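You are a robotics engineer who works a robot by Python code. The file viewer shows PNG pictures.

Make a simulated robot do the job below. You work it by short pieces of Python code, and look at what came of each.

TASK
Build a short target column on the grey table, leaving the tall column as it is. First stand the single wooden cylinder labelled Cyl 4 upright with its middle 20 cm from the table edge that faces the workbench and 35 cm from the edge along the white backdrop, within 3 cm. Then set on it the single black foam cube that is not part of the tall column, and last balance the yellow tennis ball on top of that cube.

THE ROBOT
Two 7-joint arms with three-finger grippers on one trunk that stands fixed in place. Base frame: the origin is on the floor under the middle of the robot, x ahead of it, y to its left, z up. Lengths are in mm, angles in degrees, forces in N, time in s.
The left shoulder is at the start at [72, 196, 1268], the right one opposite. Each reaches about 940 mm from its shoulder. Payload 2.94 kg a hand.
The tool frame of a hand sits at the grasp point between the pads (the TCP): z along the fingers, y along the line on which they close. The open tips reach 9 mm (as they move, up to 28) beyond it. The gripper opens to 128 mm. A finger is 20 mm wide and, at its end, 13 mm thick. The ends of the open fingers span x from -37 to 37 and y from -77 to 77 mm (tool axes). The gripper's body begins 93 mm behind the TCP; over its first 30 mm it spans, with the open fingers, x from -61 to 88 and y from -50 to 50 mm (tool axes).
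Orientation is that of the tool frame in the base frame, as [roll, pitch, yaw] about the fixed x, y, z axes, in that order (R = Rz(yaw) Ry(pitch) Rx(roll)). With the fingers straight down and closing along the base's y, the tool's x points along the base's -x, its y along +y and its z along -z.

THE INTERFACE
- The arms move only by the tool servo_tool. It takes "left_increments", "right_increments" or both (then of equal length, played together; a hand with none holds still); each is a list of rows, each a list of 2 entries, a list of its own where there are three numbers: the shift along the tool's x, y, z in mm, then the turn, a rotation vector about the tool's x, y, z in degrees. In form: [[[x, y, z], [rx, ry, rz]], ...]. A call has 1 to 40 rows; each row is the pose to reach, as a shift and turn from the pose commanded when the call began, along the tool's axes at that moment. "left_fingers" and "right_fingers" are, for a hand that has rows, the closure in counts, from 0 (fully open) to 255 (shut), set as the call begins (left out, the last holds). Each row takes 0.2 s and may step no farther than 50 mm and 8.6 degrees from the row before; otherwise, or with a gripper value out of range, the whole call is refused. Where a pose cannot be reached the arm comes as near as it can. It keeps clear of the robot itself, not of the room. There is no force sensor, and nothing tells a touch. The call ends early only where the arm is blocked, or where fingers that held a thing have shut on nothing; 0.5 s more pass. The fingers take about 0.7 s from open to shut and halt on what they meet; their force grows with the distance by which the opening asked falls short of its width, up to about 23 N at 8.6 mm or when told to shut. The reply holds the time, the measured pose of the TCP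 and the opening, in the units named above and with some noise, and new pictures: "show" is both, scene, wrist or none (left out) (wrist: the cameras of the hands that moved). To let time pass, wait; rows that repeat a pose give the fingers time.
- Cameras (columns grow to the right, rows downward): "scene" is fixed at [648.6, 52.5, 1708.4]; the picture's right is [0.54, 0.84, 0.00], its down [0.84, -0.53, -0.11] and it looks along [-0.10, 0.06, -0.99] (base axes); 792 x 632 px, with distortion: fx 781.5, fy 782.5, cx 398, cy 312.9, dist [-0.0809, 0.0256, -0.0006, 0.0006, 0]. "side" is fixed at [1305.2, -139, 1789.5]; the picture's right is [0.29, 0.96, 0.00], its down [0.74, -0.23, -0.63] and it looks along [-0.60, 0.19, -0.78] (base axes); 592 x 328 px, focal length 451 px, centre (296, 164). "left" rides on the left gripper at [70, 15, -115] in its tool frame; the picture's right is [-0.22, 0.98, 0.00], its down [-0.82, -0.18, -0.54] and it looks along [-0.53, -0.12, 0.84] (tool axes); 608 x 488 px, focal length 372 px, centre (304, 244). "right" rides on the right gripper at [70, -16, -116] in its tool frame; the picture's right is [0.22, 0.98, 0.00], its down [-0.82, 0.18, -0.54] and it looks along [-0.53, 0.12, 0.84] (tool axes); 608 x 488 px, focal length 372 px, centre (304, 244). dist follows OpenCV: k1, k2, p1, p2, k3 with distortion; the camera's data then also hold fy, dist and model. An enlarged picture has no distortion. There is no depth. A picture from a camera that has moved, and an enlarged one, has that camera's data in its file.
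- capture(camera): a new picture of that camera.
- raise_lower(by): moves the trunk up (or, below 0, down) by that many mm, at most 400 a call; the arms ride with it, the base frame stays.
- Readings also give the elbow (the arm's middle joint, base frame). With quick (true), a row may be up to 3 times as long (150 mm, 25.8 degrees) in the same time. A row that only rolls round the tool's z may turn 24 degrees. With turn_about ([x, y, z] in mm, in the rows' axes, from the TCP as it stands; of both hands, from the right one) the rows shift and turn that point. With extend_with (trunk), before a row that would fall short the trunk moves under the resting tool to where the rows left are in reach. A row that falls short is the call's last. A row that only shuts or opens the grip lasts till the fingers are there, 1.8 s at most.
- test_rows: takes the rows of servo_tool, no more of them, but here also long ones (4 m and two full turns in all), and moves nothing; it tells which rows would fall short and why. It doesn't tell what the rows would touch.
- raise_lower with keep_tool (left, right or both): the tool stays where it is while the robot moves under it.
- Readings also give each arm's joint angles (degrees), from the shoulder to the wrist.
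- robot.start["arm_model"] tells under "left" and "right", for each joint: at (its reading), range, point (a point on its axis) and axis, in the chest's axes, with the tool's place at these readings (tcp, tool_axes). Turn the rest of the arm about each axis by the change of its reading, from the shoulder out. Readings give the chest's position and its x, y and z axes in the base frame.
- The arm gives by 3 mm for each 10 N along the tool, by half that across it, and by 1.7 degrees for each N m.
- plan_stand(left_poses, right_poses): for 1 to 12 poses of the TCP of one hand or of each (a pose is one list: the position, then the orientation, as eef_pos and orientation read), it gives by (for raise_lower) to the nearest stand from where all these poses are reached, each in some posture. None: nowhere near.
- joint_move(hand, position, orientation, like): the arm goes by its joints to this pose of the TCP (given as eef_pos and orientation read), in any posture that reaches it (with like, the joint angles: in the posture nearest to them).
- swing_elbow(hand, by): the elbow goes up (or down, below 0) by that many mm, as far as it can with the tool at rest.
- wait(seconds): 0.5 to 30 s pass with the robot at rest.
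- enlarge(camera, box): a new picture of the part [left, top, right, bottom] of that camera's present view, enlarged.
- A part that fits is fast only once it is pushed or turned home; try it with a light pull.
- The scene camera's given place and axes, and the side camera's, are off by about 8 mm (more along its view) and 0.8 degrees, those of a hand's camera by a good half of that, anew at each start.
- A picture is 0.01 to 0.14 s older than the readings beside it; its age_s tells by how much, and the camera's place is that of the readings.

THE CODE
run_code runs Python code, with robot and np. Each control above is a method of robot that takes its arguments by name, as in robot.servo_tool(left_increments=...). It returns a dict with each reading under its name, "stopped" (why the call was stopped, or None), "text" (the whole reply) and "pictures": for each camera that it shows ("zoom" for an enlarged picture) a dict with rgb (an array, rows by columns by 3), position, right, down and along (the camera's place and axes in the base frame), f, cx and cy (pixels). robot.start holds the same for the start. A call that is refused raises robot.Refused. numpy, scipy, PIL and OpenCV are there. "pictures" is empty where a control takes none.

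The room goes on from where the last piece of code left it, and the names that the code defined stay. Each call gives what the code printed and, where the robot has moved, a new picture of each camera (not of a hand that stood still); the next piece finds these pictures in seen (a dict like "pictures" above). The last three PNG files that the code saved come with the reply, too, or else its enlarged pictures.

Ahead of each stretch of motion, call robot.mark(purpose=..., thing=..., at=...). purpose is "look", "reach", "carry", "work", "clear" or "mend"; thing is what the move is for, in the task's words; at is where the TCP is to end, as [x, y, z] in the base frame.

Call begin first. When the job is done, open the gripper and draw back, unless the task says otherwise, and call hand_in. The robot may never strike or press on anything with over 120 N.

Request:
begin()

```text
The code runs in /workdir/runs/start0.
clock: 0.0
left_eef_pos: [556.7, 376.2, 1013.5]
left_orientation: [180.0, 0.0, -180.0]
left_grip_width: 128.2
left_joint angles: [58.2, 75.8, -28.6, 95.3, 81.0, -97.6, 28.7]
left_elbow: [250.5, 511.2, 1213.5]
right_eef_pos: [466.0, -144.2, 1065.9]
right_orientation: [-180.0, 0.0, 179.9]
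right_grip_width: 128.2
right_joint angles: [81.2, 66.9, -47.4, 122.4, -90.3, 100.7, -107.7]
right_elbow: [334.5, -448.6, 1241.5]
trunk travel left (down, up): [-477.0, 70.0]
chest position: [32.7, 0.9, 1272.6]
chest axes: [[0.9348, -0.0004, -0.3551], [0.0004, 1.0, 0.0], [0.3551, -0.0001, 0.9348]]
at 0 s; pictures: scene, right, left, side
```

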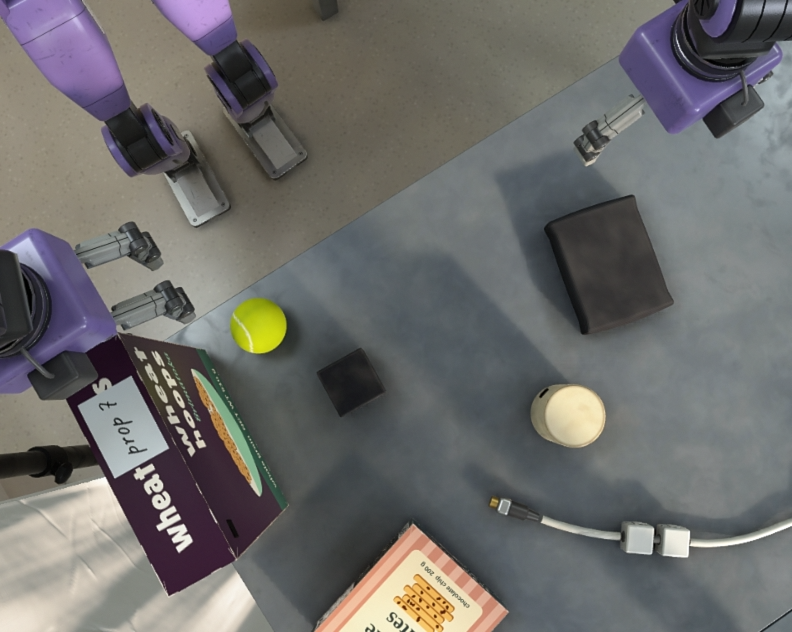

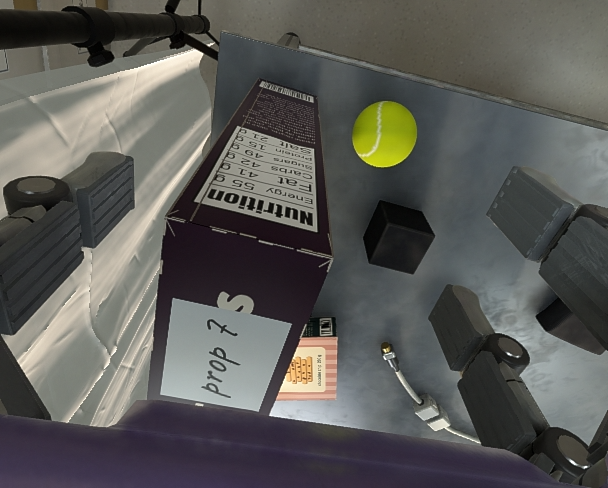

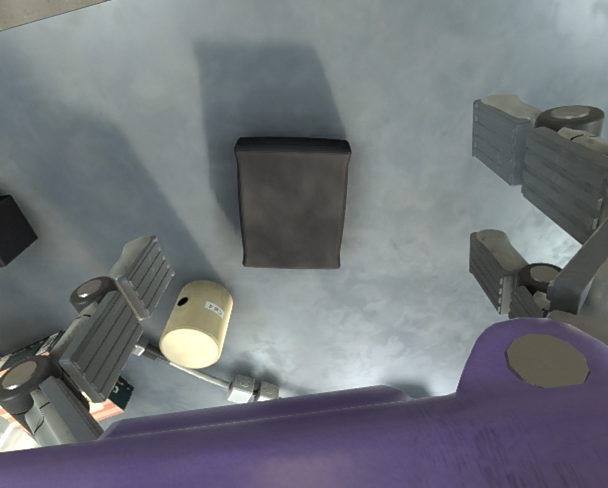

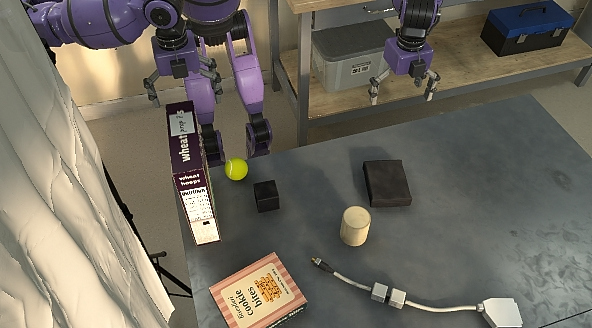

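```python
import os
from PIL import Image
print(robot.start.keys())
for k,p in robot.start['pictures'].items():
    print(k, {a:(b if a!='rgb' else b.shape) for a,b in p.items()})
print(robot.start['arm_model'])
r=robot.enlarge(camera='side', box=[0,0,592,328])
print(r['pictures']['zoom']['rgb'].shape, r['text'])
Image.fromarray(r['pictures']['zoom']['rgb']).save('a.png')
r=robot.enlarge(camera='side', box=[300,130,450,260])
Image.fromarray(r['pictures']['zoom']['rgb']).save('b.png')
r=robot.enlarge(camera='left', box=[140,260,270,380])
Image.fromarray(r['pictures']['zoom']['rgb']).save('c.png')
```

```text
dict_keys(['stopped', 'text', 'clock', 'left_eef_pos', 'left_orientation', 'left_grip_width', 'left_joint angles', 'left_elbow', 'right_eef_pos', 'right_orientation', 'right_grip_width', 'right_joint angles', 'right_elbow', 'trunk travel left (down, up)', 'chest position', 'chest axes', 'pictures', 'arm_model'])
scene {'position': array([ 648.6,   52.5, 1708.4]), 'right': array([0.5356, 0.8445, 0.    ]), 'down': array([ 0.839 , -0.5322, -0.1133]), 'along': array([-0.0957,  0.0607, -0.9936]), 'f': 781.5, 'cx': 398.0, 'cy': 312.9, 'fy': 782.5, 'dist': array([-0.0809,  0.0256, -0.0006,  0.0006,  0.    ]), 'model': 'radial', 'age_s': 0.036, 'rgb': (632, 792, 3)}
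right {'position': array([ 396.2, -160.6, 1181.2]), 'right': array([-2.127e-01,  9.771e-01,  2.000e-04]), 'down': array([0.8217, 0.1787, 0.5411]), 'along': array([ 0.5287,  0.1153, -0.8409]), 'f': 371.6, 'cx': 304.0, 'cy': 244.0, 'age_s': 0.046, 'rgb': (488, 608, 3)}
left {'position': array([ 487. ,  391. , 1126.8]), 'right': array([2.150e-01, 9.767e-01, 7.000e-04]), 'down': array([ 0.8211, -0.1811,  0.5413]), 'along': array([ 0.5287, -0.1157, -0.8409]), 'f': 371.6, 'cx': 304.0, 'cy': 244.0, 'age_s': 0.039, 'rgb': (488, 608, 3)}
side {'position': array([1305.2, -139. , 1789.5]), 'right': array([0.2937, 0.9559, 0.    ]), 'down': array([ 0.7417, -0.2279, -0.6308]), 'along': array([-0.603 ,  0.1853, -0.7759]), 'f': 450.6, 'cx': 296.0, 'cy': 164.0, 'age_s': 0.035, 'rgb': (328, 592, 3)}
{'left': {'at': [58.18, 75.82, -28.55, 95.32, 81.02, -97.64, 28.69], 'range': [[-66.0, 170.0], [-23.0, 147.0], [-147.0, 147.0], [2.0, 144.0], [-164.0, 164.0], [-115.0, 115.0], [-172.0, 172.0]], 'point': [[20.0, 125.6, 0.0], [38.3, 195.6, 9.7], [86.6, 293.5, 8.7], [224.6, 509.7, 19.7], [323.1, 485.3, 67.2], [498.0, 376.5, 166.2], [517.5, 376.5, 114.7]], 'axis': [[0.0, -0.9553, -0.2955], [0.5273, -0.2511, 0.8117], [-0.4423, -0.8968, 0.0099], [0.3853, -0.1999, -0.9009], [-0.7654, 0.4761, -0.433], [-0.4489, -0.8771, -0.1707], [-0.3552, -0.0001, 0.9348]], 'slides': [False, False, False, False, False, False, False], 'tcp': [582.5, 376.5, -56.3], 'tool_axes': [[-0.9348, 0.0003, -0.3552], [0.0002, 1.0, 0.0002], [0.3552, 0.0001, -0.9348]]}, 'right': {'at': [81.2, 66.94, -47.42, 122.43, -90.32, 100.74, -107.7], 'range': [[-66.0, 170.0], [-23.0, 147.0], [-147.0, 147.0], [2.0, 144.0], [-164.0, 164.0], [-115.0, 115.0], [-172.0, 172.0]], 'point': [[20.0, -125.6, 0.0], [41.3, -193.2, 17.4], [111.1, -276.0, 31.8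], [294.4, -449.7, 78.2], [345.2, -358.6, 118.8], [394.1, -144.8, 183.0], [413.6, -144.8, 131.6]], 'axis': [[0.0, -0.9553, 0.2955], [-0.1531, -0.292, -0.9441], [0.6385, -0.7584, 0.1311], [-0.3976, -0.1793, 0.8999], [0.2138, 0.9357, 0.2808], [-0.8901, 0.305, -0.3387], [0.3557, 0.0002, -0.9346]], 'slides': [False, False, False, False, False, False, False], 'tcp': [478.7, -144.7, -39.5], 'tool_axes': [[-0.9346, 0.0009, -0.3557], [0.0008, 1.0, 0.0005], [0.3557, 0.0002, -0.9346]]}}
(328, 592, 3) 1.00 times; it has an f, cx and cy of its own
at 0 s; pictures: a.png, b.png, c.png
```

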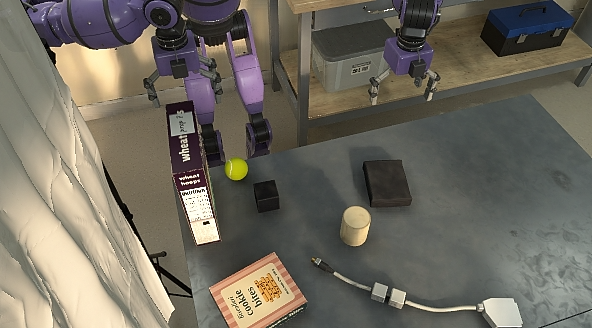

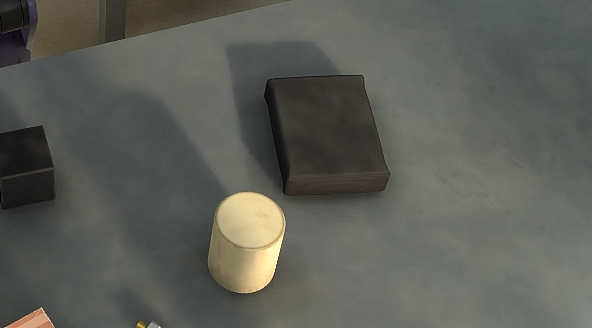

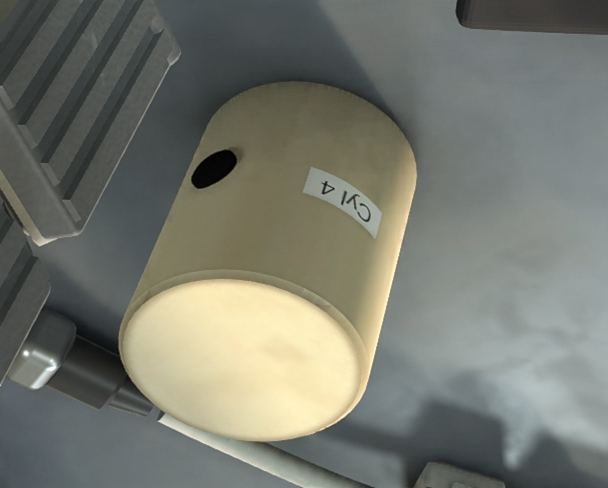

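```python
import cv2
from scipy.spatial.transform import Rotation as Rot
def ray(p,u,v):
    if 'dist' in p and p.get('dist') is not None:
        K=np.array([[p['f'],0,p['cx']],[0,p.get('fy',p['f']),p['cy']],[0,0,1]])
        x,y=cv2.undistortPoints(np.array([[[u,v]]],float),K,np.array(p['dist'],float))[0,0]
    else:
        x=(u-p['cx'])/p['f']; y=(v-p['cy'])/p.get('fy',p['f'])
    d=np.array(p['along'])+x*np.array(p['right'])+y*np.array(p['down'])
    return np.array(p['position'],float), d/np.linalg.norm(d)
def onz(p,u,v,z):
    o,d=ray(p,u,v); return o+d*(z-o[2])/d[2]
def tri(obs):
    A=np.zeros((3,3));b=np.zeros(3);rs=[]
    for p,u,v in obs:
        o,d=ray(p,u,v);M=np.eye(3)-np.outer(d,d);A+=M;b+=M@o;rs.append((o,M))
    X=np.linalg.solve(A,b)
    return X,[round(float(np.linalg.norm(M@(X-o))),1) for o,M in rs]
def proj(p,X):
    d=np.array(X,float)-p['position']
    c=np.array([d@p['right'],d@p['down'],d@p['along']])
    if p.get('dist') is not None:
        K=np.array([[p['f'],0,p['cx']],[0,p.get('fy',p['f']),p['cy']],[0,0,1]])
        return cv2.projectPoints(c[None],np.zeros(3),np.zeros(3),K,np.array(p['dist'],float))[0][0,0]
    return np.array([p['cx']+p['f']*c[0]/c[2],p['cy']+p.get('fy',p['f'])*c[1]/c[2]])
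np.set_printoptions(precision=1,suppress=True)
P0=robot.start['pictures']
print('ball',tri([(P0['scene'],258.5,325.5),(P0['right'],385,134),(P0['side'],236,169)]))
print('cyl top',tri([(P0['scene'],574,416),(P0['left'],190,347),(P0['side'],356.5,217.5)]))
Z={}
def zoom(name,cam,box):
    r=robot.enlarge(camera=cam,box=box);p=r['pictures']['zoom'];Z[name]=p
    Image.fromarray(p['rgb']).save(name+'.png');print(name,p['rgb'].shape,p['f'],p['cx'],p['cy']);return p
zoom('s1','scene',[150,240,420,456])
zoom('r1','right',[200,10,460,290])
zoom('d1','side',[160,135,320,225])
```

```text
ball (array([487.1, -52.7, 780.4]), [13.6, 5.1, 14.7])
cyl top (array([770.2, 196.6, 837. ]), [12.9, 4.6, 14.0])
s1 (632, 792, 3) 2265.9 727.6 212.8
r1 (488, 608, 3) 647.7 258.7 407.8
d1 (328, 592, 3) 1642.1 500.1 105.7
at 0 s; pictures: s1.png, r1.png, d1.png
```

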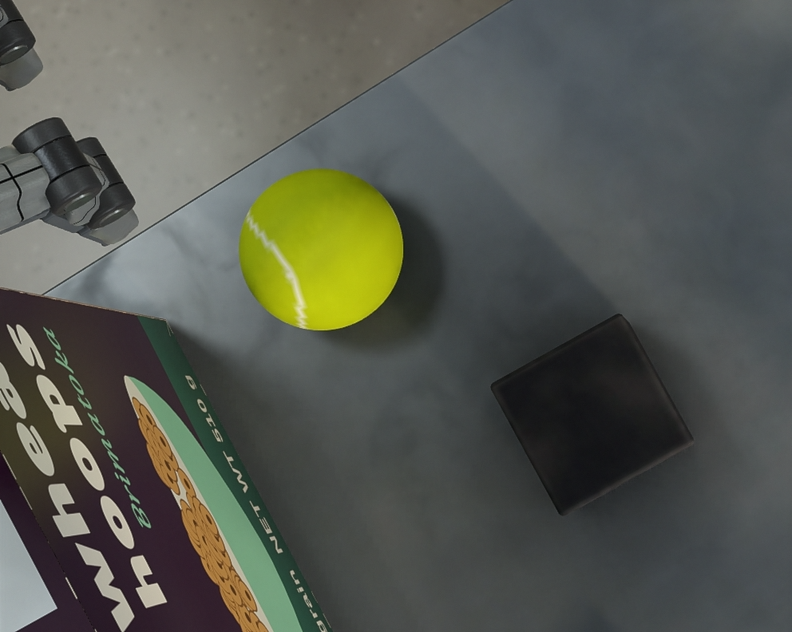

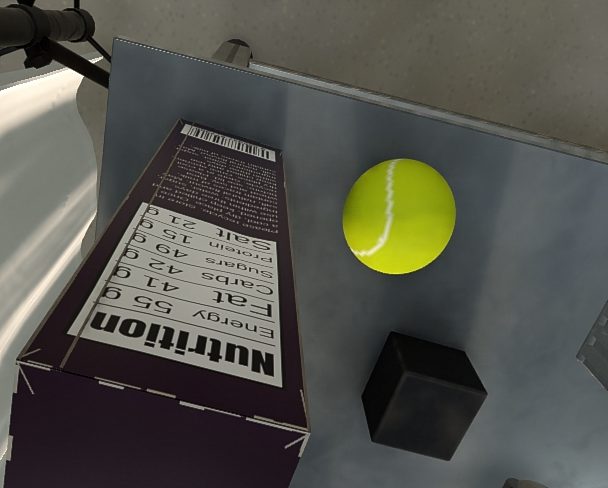

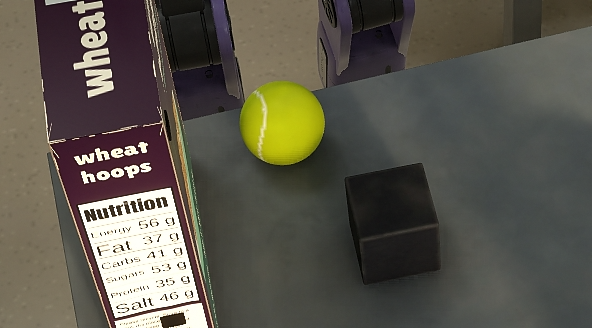

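```python
zoom('s2','scene',[470,180,792,460])
zoom('l2','left',[140,110,380,400])
zoom('d2','side',[300,140,450,260])
```

```text
s2 (632, 792, 3) 1729.5 -129.3 299.5
l2 (488, 608, 3) 625.4 378.0 225.5
d2 (328, 592, 3) 1231.6 80.1 65.6
at 0 s; pictures: s2.png, l2.png, d2.png
```

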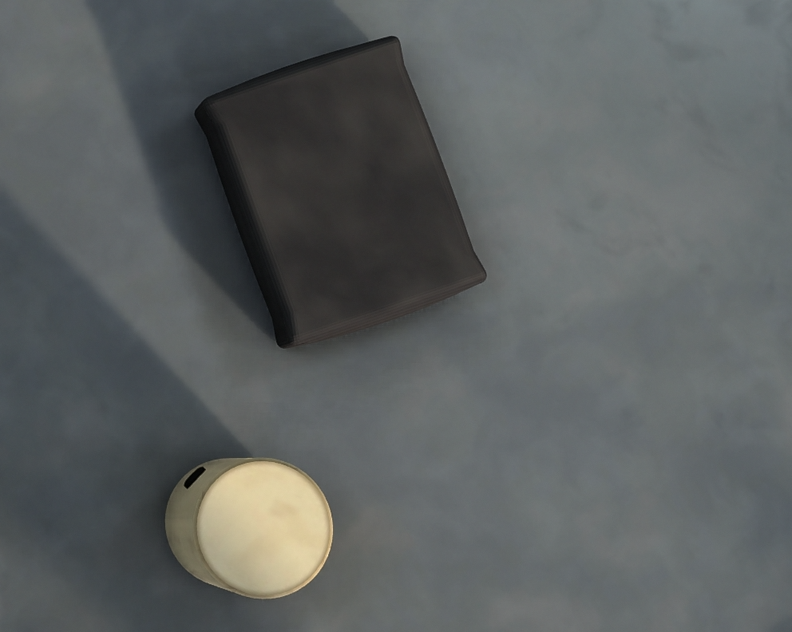

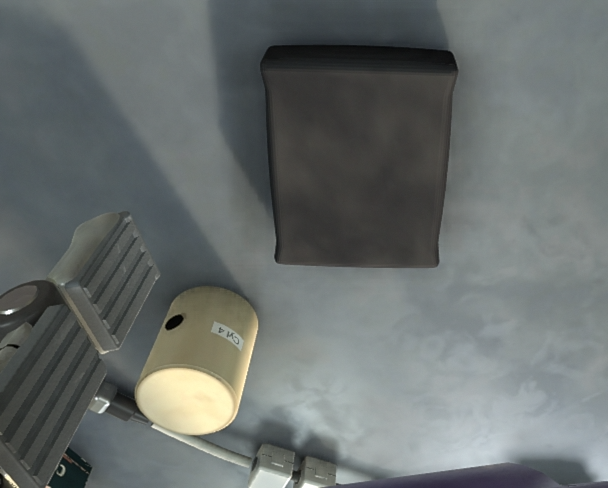

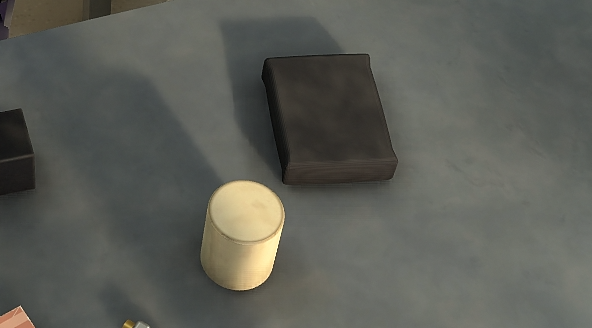

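```python
zoom('s3','scene',[390,400,710,632])
zoom('r3','right',[290,190,500,440])
zoom('d3','side',[200,230,420,328])
```

```text
s3 (632, 792, 3) 1887.5 19.6 -171.5
r3 (488, 608, 3) 725.4 126.4 105.4
d3 (328, 592, 3) 1212.5 258.3 -113.3
at 0 s; pictures: s3.png, r3.png, d3.png
```

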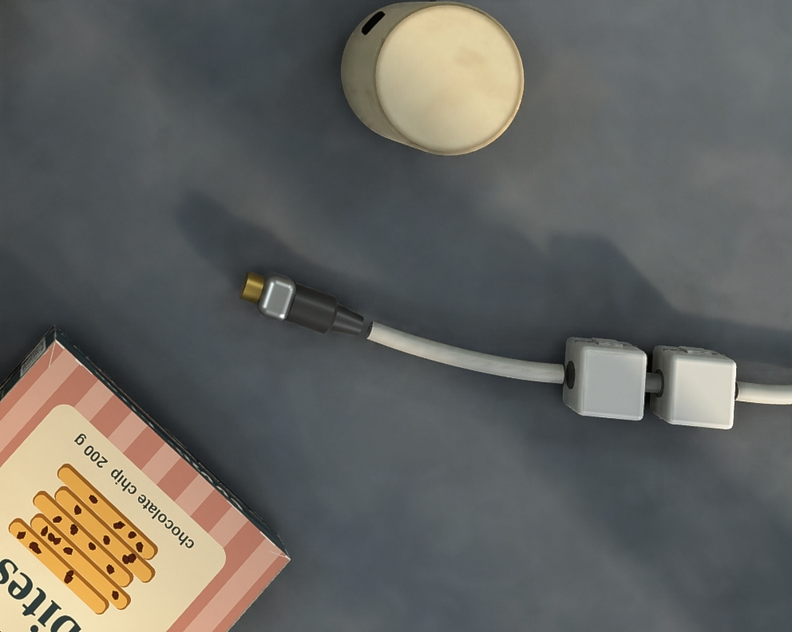

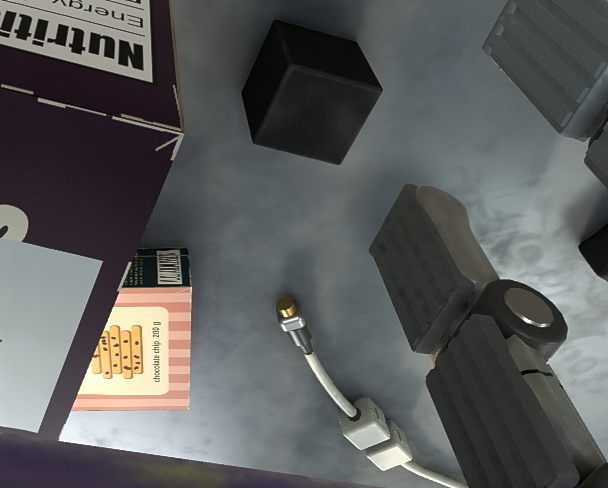

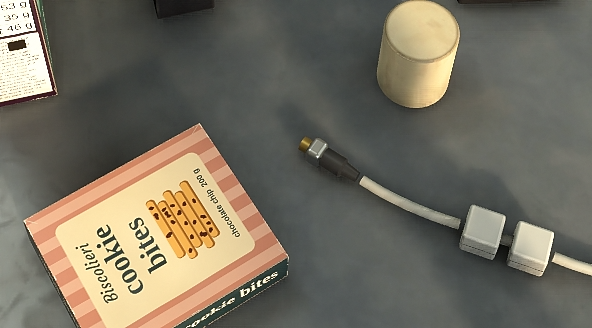

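```python
zoom('s4','scene',[0,190,300,430])
zoom('d4','side',[120,20,280,130])
zoom('d5','side',[340,10,480,120])
```

```text
s4 (632, 792, 3) 2002.4 1043.4 323.2
d4 (328, 592, 3) 1343.6 582.3 429.4
d5 (328, 592, 3) 1343.6 -43.9 459.2
at 0 s; pictures: s4.png, d4.png, d5.png
```

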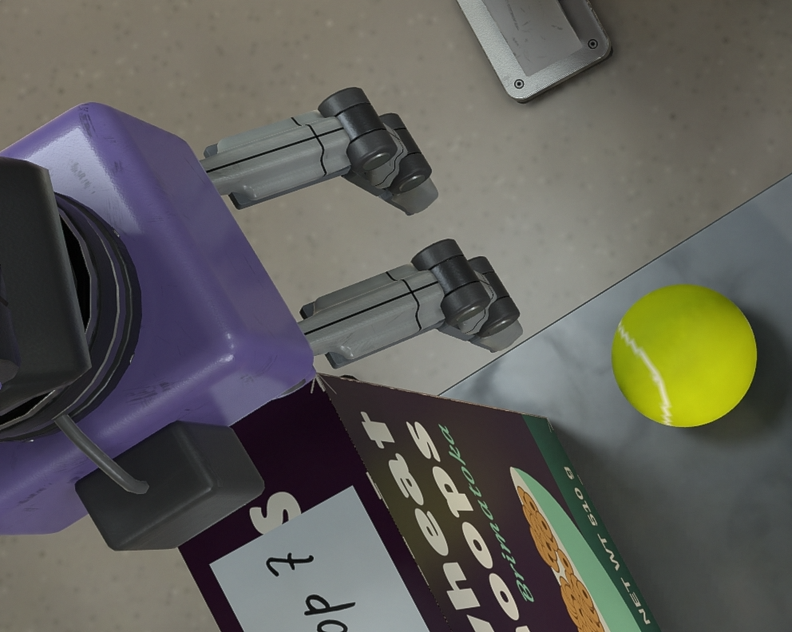

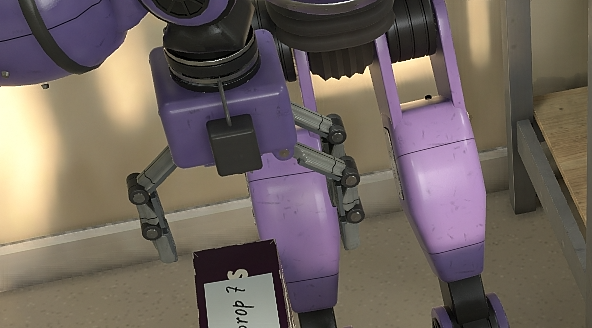

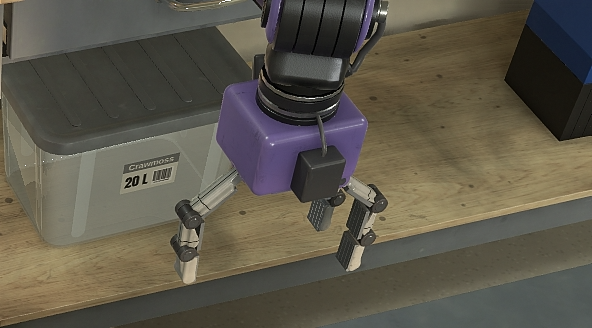

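```python
from scipy.optimize import least_squares
def Rof(o): return Rot.from_euler('xyz',o,degrees=True).as_matrix()
for k in P0: Z[k]=P0[k]
CAM={'scene':'scene','side':'side','left':'left','right':'right'}
for k in Z:
    if k not in CAM: CAM[k]={'s':'scene','d':'side','l':'left','r':'right'}[k[0]]
cams=['scene','side','left','right']
def corr(p,c):
    # c: 6 values in camera's own axes (shift mm, rotvec deg)
    B=np.stack([p['right'],p['down'],p['along']],1).astype(float)
    q=dict(p);q['position']=np.array(p['position'])+B@c[:3]
    B2=B@Rot.from_rotvec(np.radians(c[3:])).as_matrix()
    q['right'],q['down'],q['along']=B2.T
    return q
OBS={
'cA':[('s1',493,386),('d1',346,178),('r3',291,65)],
'cB':[('s1',621,315),('d1',422,163),('r3',382,90)],
'cC':[('s1',693,440),('d1',438,224),('r3',341,164)],
'cD':[('s1',562,515),('d1',360,238),('r3',252,143)],
'cDb':[('d1',364,285),('r3',242,93)],
'ball':[('s1',321,249.5),('r1',399.5,216.5),('d1',282,123)],
'ck1':[('s3',54,339),('d3',199,123),('r3',191,287)],
'ck2':[('s3',290,559),('d3',288,256),('r3',189,409)],
'plug':[('s3',251,287),('r3',287,305),('d3',305,144)],
'w1':[('s2',205,100),('l2',263,68),('d2',267,59)],
'w2':[('s2',397,39),('l2',457,70),('d2',368,55)],
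'w3':[('s2',486,277),('l2',438,266),('d2',397,160)],
'w4':[('s2',290,343),('l2',276,263),('d2',287,165)],
'cyl':[('s2',264,529),('l2',185.5,400.5),('d2',246.5,211)],
'b1':[('s4',316,375),('r1',309,432),('d4',274,240)],
'b2':[('scene',237,558),('d1',162,124)],
'b3':[('scene',168,595),('d1',49,140)],
'b4':[('r1',18,361),('d4',193,250)],
'b1b':[('s1',168,320),('r1',281,150)],
'b2b':[('scene',288,506),('d3',57,95)],
}
S=robot.start
def toolpt(s,h,p): return np.array(s[h+'_eef_pos'])+Rof(s[h+'_orientation'])@np.array(p,float)
KNOWN=[(toolpt(S,'right',[27,70.5,9]),'s4',424,205),(toolpt(S,'right',[-27,70.5,9]),'s4',508,343),
(toolpt(S,'right',[0,-70.5,9]),'d4',170,260),(toolpt(S,'right',[-27,70.5,9]),'d4',351,247),
(toolpt(S,'left',[0,-70.5,9]),'d5',188,281),(toolpt(S,'left',[-27,70.5,9]),'d5',350,268),(toolpt(S,'left',[27,70.5,9]),'d5',320,229),
(toolpt(S,'left',[0,-70.5,9]),'scene',590,162)]
for X,k,u,v in KNOWN: print(k,proj(Z[k],X),u,v)
for h in ['left','right']:
    for t in ([27,64,9],[-27,64,9],[0,-64,9],[37,64,9],[17,64,9],[-17,64,9],[-37,64,9],[10,-64,9],[-10,-64,9]): print(h,t,proj(Z[h],toolpt(S,h,t)))
ONTABLE=['cDb','b1b','b2b']
SAMEZ=[['cA','cB','cC','cD'],['b1','b2','b3','b4'],['ck1','ck2'],['w1','w2','w3','w4']]
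def bundle(verbose=True):
    names=list(OBS)
    X0=np.array([tri([(Z[k],u,v) for k,u,v in OBS[n]])[0] for n in names])
    def res(x):
        C={c:x[6*i:6*i+6] for i,c in enumerate(cams)}
        X=dict(zip(names,x[25:].reshape(-1,3)));zt=x[24]
        Q={k:corr(Z[k],C[CAM[k]]) for k in Z}
        r=[]
        for c in cams:
            s=1 if c in('scene','side') else .55
            r+=list(C[c][:3]/(np.array([5,5,9])*s))+list(C[c][3:]/(0.55*s))
        for n in names:
            for k,u,v in OBS[n]:
                sg=max(1.2,0.6*Z[k]['f']/P0[CAM[k]]['f'])
                r+=list((proj(Q[k],X[n])-[u,v])/sg)
        for Xk,k,u,v in KNOWN:
            sg=max(2,2.0*Z[k]['f']/np.linalg.norm(Xk-Z[k]['position']))
            r+=list((proj(Q[k],Xk)-[u,v])/sg)
        for n in ONTABLE: r.append((X[n][2]-zt)/1.0)
        for g in SAMEZ:
            m=np.mean([X[n][2] for n in g]); r+=[(X[n][2]-m)/1.0 for n in g]
        return np.array(r)
    x0=np.concatenate([np.zeros(24),[750],X0.ravel()])
    s=least_squares(res,x0,loss='soft_l1',f_scale=2)
    x=s.x;C={c:x[6*i:6*i+6] for i,c in enumerate(cams)};X=dict(zip(names,x[25:].reshape(-1,3)))
    if verbose:
        print('cost',s.cost,len(s.fun),'table',x[24])
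        for c in cams: print(c,np.round(C[c],2).tolist())
        for n in names: print(n,X[n],[np.round(proj(corr(Z[k],C[CAM[k]]),X[n])-[u,v],1).tolist() for k,u,v in OBS[n]])
        for Xk,k,u,v in KNOWN: print(k,proj(corr(Z[k],C[CAM[k]]),Xk)-[u,v])
    return C,X,x[24]
C,X,ZT=bundle()
```

```text
s4 [379.5 217.6] 424 205
s4 [462.5 355.5] 508 343
d4 [178.3 248. ] 170 260
d4 [361.2 234.7] 351 247
d5 [197.4 269.5] 188 281
d5 [361.7 257. ] 350 268
d5 [332.6 217.2] 320 229
scene [574.7 170.9] 590 162
left [27, 64, 9] [481.4 119.7]
left [-27, 64, 9] [476.3 254.7]
left [0, -64, 9] [149.  257.2]
left [37, 64, 9] [482.6  87.3]
left [17, 64, 9] [480.3 149.4]
left [-17, 64, 9] [477.1 233.8]
left [-37, 64, 9] [475.6 274.2]
left [10, -64, 9] [137.7 236.5]
left [-10, -64, 9] [159.5 276.6]
right [27, 64, 9] [493.1 196. ]
right [-27, 64, 9] [434.3 304.2]
right [0, -64, 9] [136.2 193.4]
right [37, 64, 9] [506.8 170.8]
right [17, 64, 9] [480.4 219.3]
right [-17, 64, 9] [443.6 287.1]
right [-37, 64, 9] [425.6 320.2]
right [10, -64, 9] [135.5 168. ]
right [-10, -64, 9] [136.8 216.9]
cost 26.229631206149193 165 table 760.2007146170683
scene [-11.16, -0.96, -4.45, -0.72, -0.13, 0.41]
side [-1.78, -0.87, -1.4, 0.45, 0.47, 0.19]
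left [-3.25, -3.65, -17.24, 0.22, -0.29, -0.1]
right [0.89, -3.75, -0.3, 0.02, 0.07, -0.28]
cA [572.2 -24.7 819. ] [[0.0, 0.2], [-0.0, -0.4], [0.1, -0.0]]
cB [576.1  32.6 819.3] [[0.1, 0.7], [-0.1, 0.2], [0.4, -0.4]]
cC [632.7  29.8 818.9] [[-0.6, 0.7], [1.4, -0.6], [0.3, -0.1]]
cD [629.3 -29.  819.1] [[-0.7, 0.2], [-0.5, 1.6], [0.8, 0.1]]
cDb [629.4 -28.1 760.3] [[1.6, -0.5], [-0.4, -0.2]]
ball [485.2 -55.4 794.1] [[0.9, -1.1], [-1.4, 0.1], [0.7, -1.8]]
ck1 [776.  -26.6 800.7] [[0.5, 0.3], [-0.6, -0.3], [0.1, -0.5]]
ck2 [920.   11.4 800.2] [[-0.2, -0.0], [-0.3, 0.2], [0.4, 0.4]]
plug [811.2  65.8 770.1] [[-0.1, -0.8], [-0.7, 0.5], [0.6, 0.5]]
w1 [570.6 301.5 795.1] [[1.5, 2.2], [-0.3, -2.1], [-0.8, -0.5]]
w2 [597.2 407.8 794. ] [[-0.5, -0.5], [0.0, 0.6], [0.7, -0.4]]
w3 [730.  374.3 794.2] [[0.1, -0.5], [-0.4, 0.4], [0.5, 0.4]]
w4 [703.1 266.8 794.4] [[1.2, -0.1], [-0.9, -0.4], [-0.6, 0.5]]
cyl [768.9 190.7 844.7] [[-1.2, -0.3], [1.5, 0.9], [-0.7, 0.1]]
b1 [ 471.1 -131.6 1061.2] [[-0.1, -0.2], [-0.0, 0.1], [0.1, 0.0]]
b2 [ 684.5 -143.9 1060.8] [[-0.0, 0.7], [0.5, -2.1]]
b3 [ 679.1 -207.8 1061.5] [[0.2, -0.2], [-0.6, 0.2]]
b4 [ 466.3 -194.9 1062.1] [[0.1, -0.1], [-0.2, 1.4]]
b1b [ 470.  -129.6  760.2] [[-0.2, 0.3], [0.2, -0.0]]
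b2b [ 684.3 -144.3  760.1] [[0.4, 0.1], [-0.5, -0.4]]
s4 [-2.5 -4.4]
s4 [-2.4 -6. ]
d4 [-1.2  1. ]
d4 [0.9 0.3]
d5 [-1.1  0.1]
d5 [0.1 0.3]
d5 [ 0.9 -0.3]
scene [-3.3 -0.6]
at 0 s; pictures: none, as the robot has not moved
```

```python
Q={k:corr(Z[k],C[CAM[k]]) for k in Z}
print('near edge')
for k,u,v in [('s1',45,293),('s1',510,0),('scene',616,58),('side',533,95),('d1',592,26),('r1',114,38),('r1',600,163),('left',110,0),('left',0,30)]: print(k,onz(Q[k],u,v,ZT))
print('backdrop edge')
for k,u,v in [('r1',114,38),('r1',96,225),('scene',234,563),('scene',270,630),('d1',79,327),('d1',50,170),('side',199,327)]: print(k,onz(Q[k],u,v,ZT))
print('left edge',onz(Q['side'],592,166,ZT))
zoom('l5','left',[440,70,608,300])
zoom('r5','right',[400,140,608,360])
zoom('r6','right',[50,120,200,260])
```

```text
near edge
s1 [ 432.2 -167.1  760.2]
s1 [432.4  64.5 760.2]
scene [434.8 506.2 760.2]
side [443.5 983.3 760.2]
d1 [433.5 220.9 760.2]
r1 [ 432.5 -235.5  760.2]
r1 [434.6  64.7 760.2]
left [433.1 228.  760.2]
left [432.3 121.6 760.2]
backdrop edge
r1 [ 432.5 -235.5  760.2]
r1 [ 541.3 -236.4  760.2]
scene [ 706.4 -236.   760.2]
scene [ 796.5 -241.7  760.2]
d1 [ 602.6 -237.5  760.2]
d1 [ 451.1 -238.2  760.2]
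side [ 888.3 -236.7  760.2]
left edge [762.8 956.4 760.2]
l5 (488, 608, 3) 788.5 -37.0 369.2
r5 (488, 608, 3) 824.4 -66.3 230.7
r6 (488, 608, 3) 1295.4 927.9 432.2
at 0 s; pictures: l5.png, r5.png, r6.png
```

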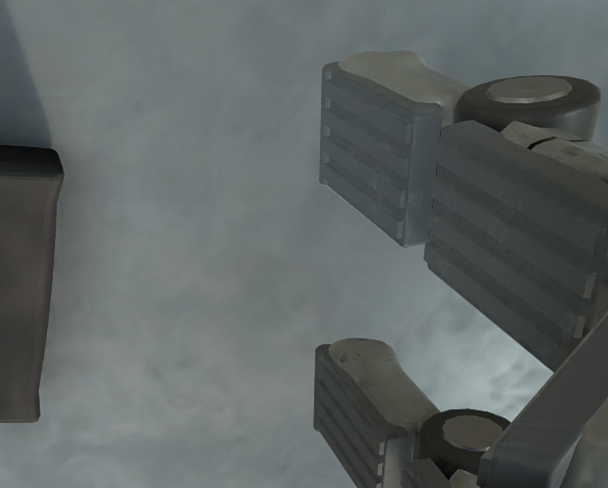

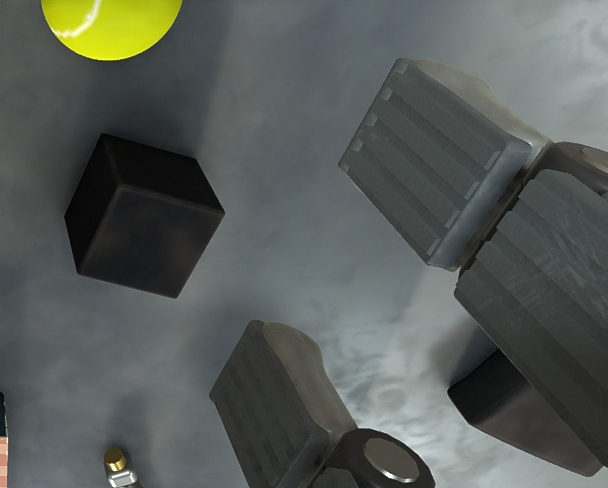

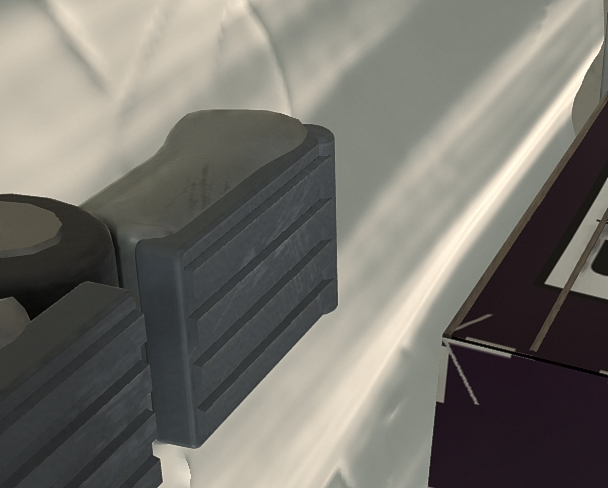

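```python
for h,k,t,u,v in [('left','l5',[37,64,9],322,65),('left','l5',[17,64,9],320,183),('left','l5',[-17,64,9],316,346),('left','l5',[-37,64,9],314,430),
 ('left','l2',[10,-64,9],130,212),('left','l2',[-10,-64,9],160,275),
 ('right','r5',[37,64,9],399,57),('right','r5',[17,64,9],338,166),('right','r5',[-17,64,9],252,320),('right','r5',[-37,64,9],209,397),
 ('right','r6',[10,-64,9],334,130),('right','r6',[-10,-64,9],338,310)]:
    KNOWN.append((toolpt(S,h,t),k,u,v))
C,X,ZT=bundle()
Q={k:corr(Z[k],C[CAM[k]]) for k in Z}
for k,u,v in [('s1',45,293),('s1',510,0),('scene',616,58),('r1',114,38),('r1',96,225),('scene',234,563),('d1',79,327)]: print(k,onz(Q[k],u,v,ZT))
# black box on gripper back
def totool(s,h,Xw): return Rof(s[h+'_orientation']).T@(Xw-np.array(s[h+'_eef_pos']))
for a,b in [((76,484),(214,141)),((176,422),(257,132)),((115,550),(219,177))]:
    Xw,e=tri([(Q['s4'],*a),(Q['d4'],*b)]);print('bb',totool(S,'right',Xw),e)
R0=np.diag([-1.,1,-1])
def Rhand(yaw,lean=0,leandir=90):
    # yaw about base z from start orientation; lean: wrist moves toward leandir
    d=np.radians(leandir);ax=np.array([-np.sin(d),np.cos(d),0])
    return Rot.from_rotvec(ax*np.radians(lean)).as_matrix()@Rot.from_euler('z',yaw,degrees=True).as_matrix()@R0
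def eul(R): return Rot.from_matrix(R).as_euler('xyz',degrees=True).tolist()
print(Rhand(-90,20))
poses=[[769,191,900]+eul(Rhand(-45)),[769,191,820]+eul(Rhand(-45)),[633,114,820]+eul(Rhand(-93.6)),[602,2,800]+eul(Rhand(-93.6)),[633,114,960]+eul(Rhand(-93.6)),[485,-50,805]+eul(Rhand(-90,20)),[633,114,1030]+eul(Rhand(-93.6))]
print(robot.plan_stand(left_poses=poses))
```

```text
Traceback (most recent call last):
  File "code8", line 7, in <module>
    C,X,ZT=bundle()
           ~~~~~~^^
  File "code6", line 72, in bundle
    s=least_squares(res,x0,loss='soft_l1',f_scale=2)
  File "code6", line 55, in res
    Q={k:corr(Z[k],C[CAM[k]]) for k in Z}
                     ~~~^^^
KeyError: 'l5'
at 0 s; pictures: none, as the robot has not moved
```

```python
def regcams():
    for k in Z:
        if k not in CAM: CAM[k]={'s':'scene','d':'side','l':'left','r':'right'}[k[0]]
regcams()
C,X,ZT=bundle()
Q={k:corr(Z[k],C[CAM[k]]) for k in Z}
for k,u,v in [('s1',45,293),('s1',510,0),('scene',616,58),('r1',114,38),('r1',96,225),('scene',234,563),('d1',79,327)]: print(k,onz(Q[k],u,v,ZT))
def totool(s,h,Xw): return Rof(s[h+'_orientation']).T@(Xw-np.array(s[h+'_eef_pos']))
for a,b in [((76,484),(206,120)),((176,422),(251,113)),((115,550),(214,141))]:
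    Xw,e=tri([(Q['s4'],*a),(Q['d4'],*b)]);print('bb',totool(S,'right',Xw),e)
R0=np.diag([-1.,1,-1])
def Rhand(yaw,lean=0,leandir=90):
    d=np.radians(leandir);ax=np.array([-np.sin(d),np.cos(d),0])
    return Rot.from_rotvec(ax*np.radians(lean)).as_matrix()@Rot.from_euler('z',yaw,degrees=True).as_matrix()@R0
def eul(R): return Rot.from_matrix(R).as_euler('xyz',degrees=True).tolist()
print(Rhand(-90,20))
poses=[[769,191,900]+eul(Rhand(-45)),[769,191,820]+eul(Rhand(-45)),[633,114,820]+eul(Rhand(-93.6)),[602,2,800]+eul(Rhand(-93.6)),[633,114,960]+eul(Rhand(-93.6)),[485,-50,805]+eul(Rhand(-90,20)),[633,114,1030]+eul(Rhand(-93.6))]
print(robot.plan_stand(left_poses=poses))
```

```text
cost 36.03934773528621 189 table 765.0436964180209
scene [-12.37, -0.65, -5.4, -0.93, 0.02, 0.28]
side [-1.02, -2.0, -3.26, 0.36, 0.45, 0.15]
left [-1.97, 0.53, -13.94, 0.16, -0.58, -0.18]
right [-0.64, 0.88, 1.91, -0.11, 0.15, -0.32]
cA [576.5 -25.5 823.2] [[0.0, 0.4], [-0.1, -0.3], [0.2, -0.1]]
cB [580.4  31.5 823.4] [[0.0, 1.2], [-0.4, 0.2], [0.7, -0.5]]
cC [636.6  28.9 823. ] [[-0.7, 0.9], [1.2, -0.6], [0.5, -0.1]]
cD [633.4 -29.7 823.2] [[-0.7, 0.3], [-0.5, 1.6], [0.8, 0.1]]
cDb [633.5 -28.7 765.1] [[1.6, -0.8], [-0.5, -0.1]]
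ball [490.2 -56.1 798.9] [[0.9, -0.8], [-1.2, 0.1], [0.7, -1.9]]
ck1 [779.6 -26.9 804.8] [[0.4, 0.1], [-0.4, -0.2], [-0.1, -0.4]]
ck2 [923.2  11.2 804.3] [[-0.4, -0.2], [0.0, 0.4], [0.2, 0.6]]
plug [814.7  65.3 774.3] [[-0.2, -0.8], [-0.7, 0.5], [0.8, 0.6]]
w1 [574.6 300.3 798.3] [[2.8, 2.2], [-1.0, -2.7], [-0.4, -0.2]]
w2 [600.8 405.8 797.7] [[-0.2, -0.0], [-0.0, 0.1], [0.5, -0.3]]
w3 [733.  372.7 797.6] [[-0.4, -0.5], [0.1, 0.7], [0.3, 0.4]]
w4 [706.4 265.7 797.7] [[1.3, -0.3], [-1.1, -0.3], [-0.5, 0.7]]
cyl [772.  190.  847.3] [[-1.1, -0.6], [1.2, 1.0], [-0.5, 0.7]]
b1 [ 475.1 -132.2 1064.3] [[-0.3, 0.4], [0.3, -0.0], [-0.3, -0.0]]
b2 [ 687.5 -144.2 1063.8] [[0.1, 0.7], [0.2, -2.2]]
b3 [ 682.2 -207.8 1064.5] [[0.3, -0.2], [-0.8, 0.1]]
b4 [ 470.5 -194.4 1065.1] [[-0.0, -0.1], [0.6, 1.4]]
b1b [ 475.4 -129.7  765.1] [[0.1, 0.2], [0.1, -0.1]]
b2b [ 688.6 -144.4  765. ] [[0.3, 0.1], [-0.3, -0.4]]
s4 [ -3.7 -14.1]
s4 [ -3.7 -15.6]
d4 [-0.8  0.4]
d4 [ 1.  -0.2]
d5 [-1.6 -0.3]
d5 [-0.6 -0. ]
d5 [ 0.3 -0.6]
scene [-3.9 -3.2]
l5 [-0.9  7.4]
l5 [-1.2  5.6]
l5 [-0.5  4.2]
l5 [-0.1 -0.8]
l2 [7.4 1.1]
l2 [ 8.5 -0.1]
r5 [-6.9  2.6]
r5 [-6.5  3.1]
r5 [-5.   1.5]
r5 [-3.3 -1.1]
r6 [-0.6 15.3]
r6 [-0.3  9.9]
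s1 [ 437.8 -167.3  765. ]
s1 [437.5  63.1 765. ]
scene [439.  502.7 765. ]
r1 [ 438.4 -234.5  765. ]
r1 [ 546.2 -235.4  765. ]
scene [ 710.8 -235.6  765. ]
d1 [ 607.3 -237.4  765. ]
bb [ -36.9  -14.5 -141.9] [0.2, 0.2]
bb [ -37.4   15.6 -141.8] [0.8, 0.8]
bb [ -56.6  -13.8 -139.1] [1.5, 1.5]
[[-0.   1.  -0. ]
 [ 0.9  0.  -0.3]
 [-0.3 -0.  -0.9]]
{'stopped': None, 'text': 'by: None', 'by': None, 'pictures': {}}
at 0 s; pictures: scene, side
```

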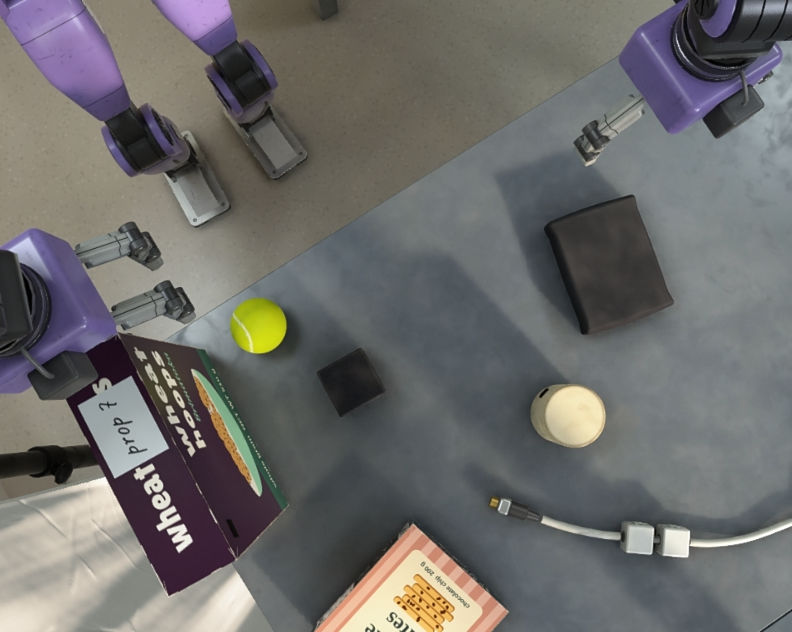

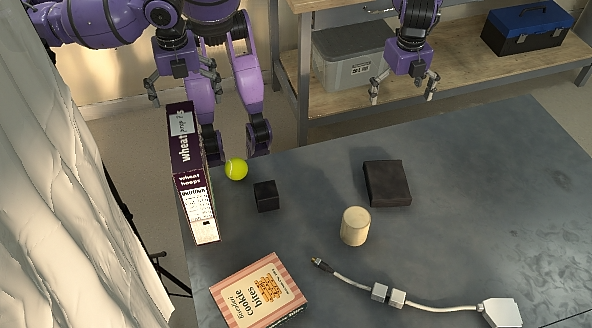

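```python
from scipy.spatial.transform import Slerp
cur={'p':np.array(S['left_eef_pos'],float),'R':Rof(S['left_orientation'])}
def rows_of(poses,c=None):
    c=c or cur
    return [[(c['R'].T@(np.array(p,float)-c['p'])).tolist(),np.degrees(Rot.from_matrix(c['R'].T@R).as_rotvec()).tolist()] for p,R in poses]
def test(poses):
    r=robot.test_rows(left_increments=rows_of(poses));return r['text']
for lean in [0,10,15,20,25]:
    R=Rhand(0,lean,180)
    print(lean,test([([771,190,920],R),([771,190,822],R),([636,114,840],R),([636,114,822],R)]))
Rc=Rhand(-93.6)
for lean in [15,20,25,30]:
    Rb=Rhand(-93.6,lean,86.4)
    print('ball',lean,test([([606,1,900],Rc),([606,1,805],Rc),([606,1,900],Rc),([636,114,900],Rc),([636,114,970],Rc),([490,0,920],Rb),([490,-52,810],Rb),([520,30,960],Rb),([636,114,960],Rb),([636,140,1050],Rb)]))
```

```text
0 left hand would fall short: row 1, 2 (row 1: the arm would meet the robot's body; short by 11.0 mm and 0.0 degrees; another posture of the arm reaches the last pose; with extend_with the robot looks for a place from which the rows are in reach)
10 every row is in reach
15 every row is in reach
20 every row is in reach
25 every row is in reach
ball 15 every row is in reach
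ball 20 every row is in reach
ball 25 every row is in reach
ball 30 every row is in reach
at 0 s; pictures: scene, side
```

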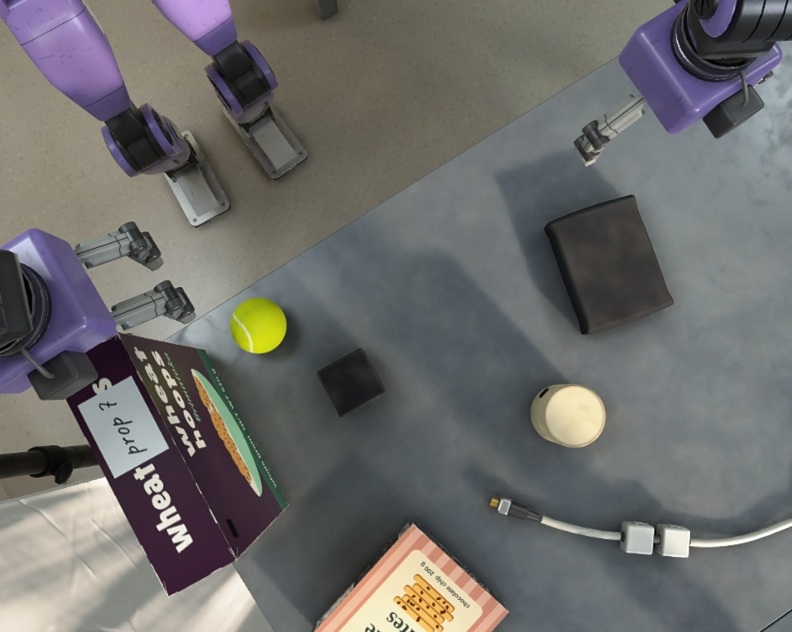

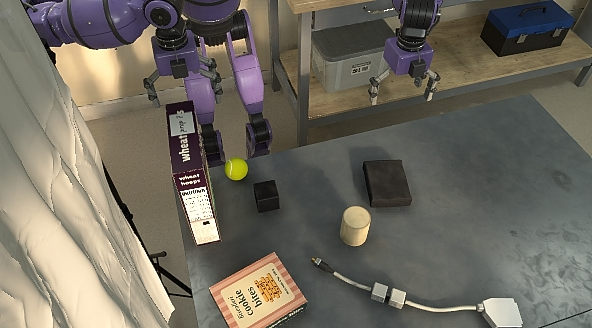

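```python
from scipy.special import comb
def bez(ctrl,t):
    ctrl=np.array(ctrl,float);n=len(ctrl)-1;t=np.atleast_1d(t)
    return sum(comb(n,i)*((1-t)**(n-i)*t**i)[:,None]*ctrl[i] for i in range(n+1))
def path(ctrl,R1,n,rot=(0,1),c=None):
    c=c or cur
    tt=np.linspace(0,1,400);pts=bez([c['p']]+list(ctrl),tt)
    L=np.concatenate([[0],np.cumsum(np.linalg.norm(np.diff(pts,axis=0),axis=1))])
    sl=Slerp([0,1],Rot.from_matrix([c['R'],R1]));out=[]
    for i in range(1,n+1):
        u=i/n;s=u*u*(3-2*u)
        p=np.array([np.interp(s*L[-1],L,pts[:,j]) for j in range(3)])
        w=np.clip((u-rot[0])/(rot[1]-rot[0]),0,1);w=w*w*(3-2*w)
        out.append((p,sl(w).as_matrix()))
    return out
def steps(poses,c=None):
    c=c or cur
    ps=[(c['p'],c['R'])]+list(poses)
    return max(np.linalg.norm(np.array(a[0])-b[0]) for a,b in zip(ps,ps[1:])),max(np.degrees(Rot.from_matrix(a[1].T@b[1]).magnitude()) for a,b in zip(ps,ps[1:]))
def go(poses,fingers=None):
    global last
    kw={} if fingers is None else {'left_fingers':int(fingers)}
    last=robot.servo_tool(left_increments=rows_of(poses),**kw)
    cur['p'],cur['R']=np.array(poses[-1][0],float),poses[-1][1]
    print(last['text'])
    print('stopped',last['stopped'],'err',np.array(last['left_eef_pos'])-cur['p'],np.degrees(Rot.from_matrix(Rof(last['left_orientation'])@cur['R'].T).as_rotvec()))
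    return last
Rcy=Rhand(0,12,180)
pre=np.array([769,188.5,822])-78*Rcy[:,2]
pp=path([[720,215,990],pre],Rcy,13);print(pre,steps(pp),test(pp))
robot.mark(purpose='reach',thing='wooden cylinder labelled Cyl 4',at=[769,188.5,822])
go(pp,40)
```

```text
[752.8 188.5 898.3] (np.float64(35.282144946543355), np.float64(1.3818843878015488)) every row is in reach
clock: 3.1
left_eef_pos: [752.7, 187.9, 898.4]
left_orientation: [179.9, 11.7, 179.7]
left_grip_width: 107.8
left_joint angles: [78.1, 38.9, -43.3, 57.6, 56.1, -80.7, 27.5]
left_elbow: [395.5, 319.3, 1138.0]
right_eef_pos: [466.1, -144.3, 1066.0]
right_orientation: [-180.0, 0.0, 179.9]
right_grip_width: 128.2
right_joint angles: [81.2, 67.0, -47.4, 122.5, -90.3, 100.7, -107.7]
right_elbow: [334.5, -448.6, 1241.5]
left joints allow a turn about the tool's z of: [200.0, -190.0]
trunk travel left (down, up): [-477.0, 70.0]
chest position: [32.8, 0.8, 1272.6]
chest axes: [[0.9348, 0.0, -0.3552], [0.0, 1.0, 0.0001], [0.3552, -0.0001, 0.9348]]
stopped None err [-0.1 -0.6  0.1] [ 0.1  0.3 -0.3]
at 3 s; pictures: scene, left, side
```

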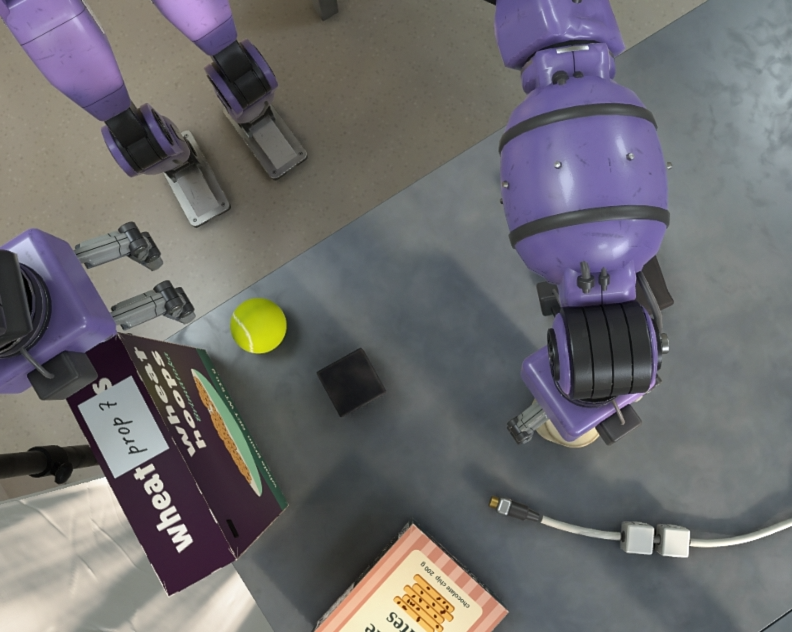

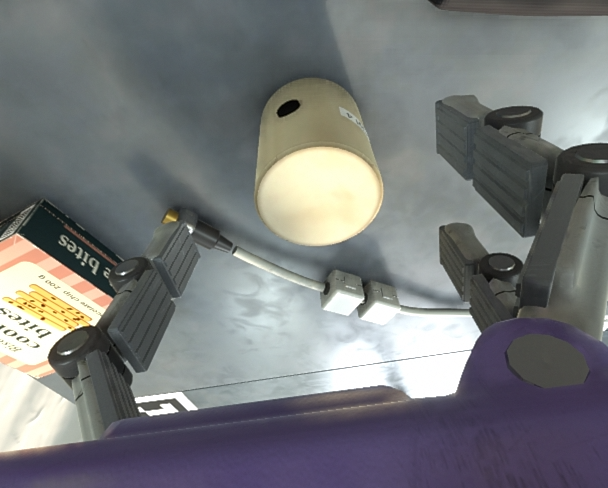

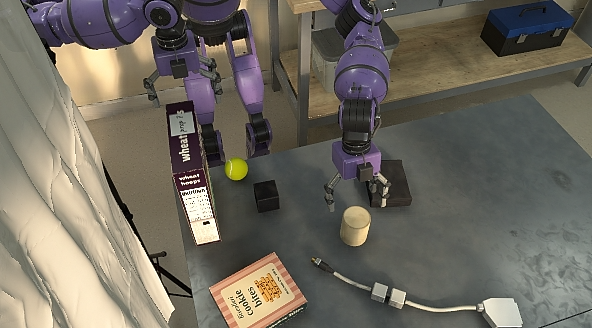

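```python
Z['l7']=seen['left'];S1=last
zoom('l8','left',[140,60,420,330]);regcams()
def overlay(name,p,curves,out=None):
    im=p['rgb'].copy()
    for cv in curves:
        pts=np.array([proj(p,x) for x in cv])
        for q in pts: cv2.circle(im,(int(round(q[0]*16)),int(round(q[1]*16))),12,(255,0,0),-1,cv2.LINE_AA,4)
    Image.fromarray(im).save((out or name+'_o')+'.png')
def circ(c,r,n=48): return [np.array(c)+r*np.array([np.cos(a),np.sin(a),0]) for a in np.linspace(0,2*np.pi,n,endpoint=False)]
Q={k:corr(Z[k],C[CAM[k]]) for k in Z}
cs=[circ(X['cyl'],34.5),circ([*X['cyl'][:2],ZT],34.5),[X['plug'],X['ck2'],X['w4']]]
overlay('l8',Q['l8'],cs);overlay('s2',Q['s2'],cs)
```

```text
l8 (488, 608, 3) 671.7 347.4 332.6
at 3 s; pictures: l8.png, l8_o.png, s2_o.png
```

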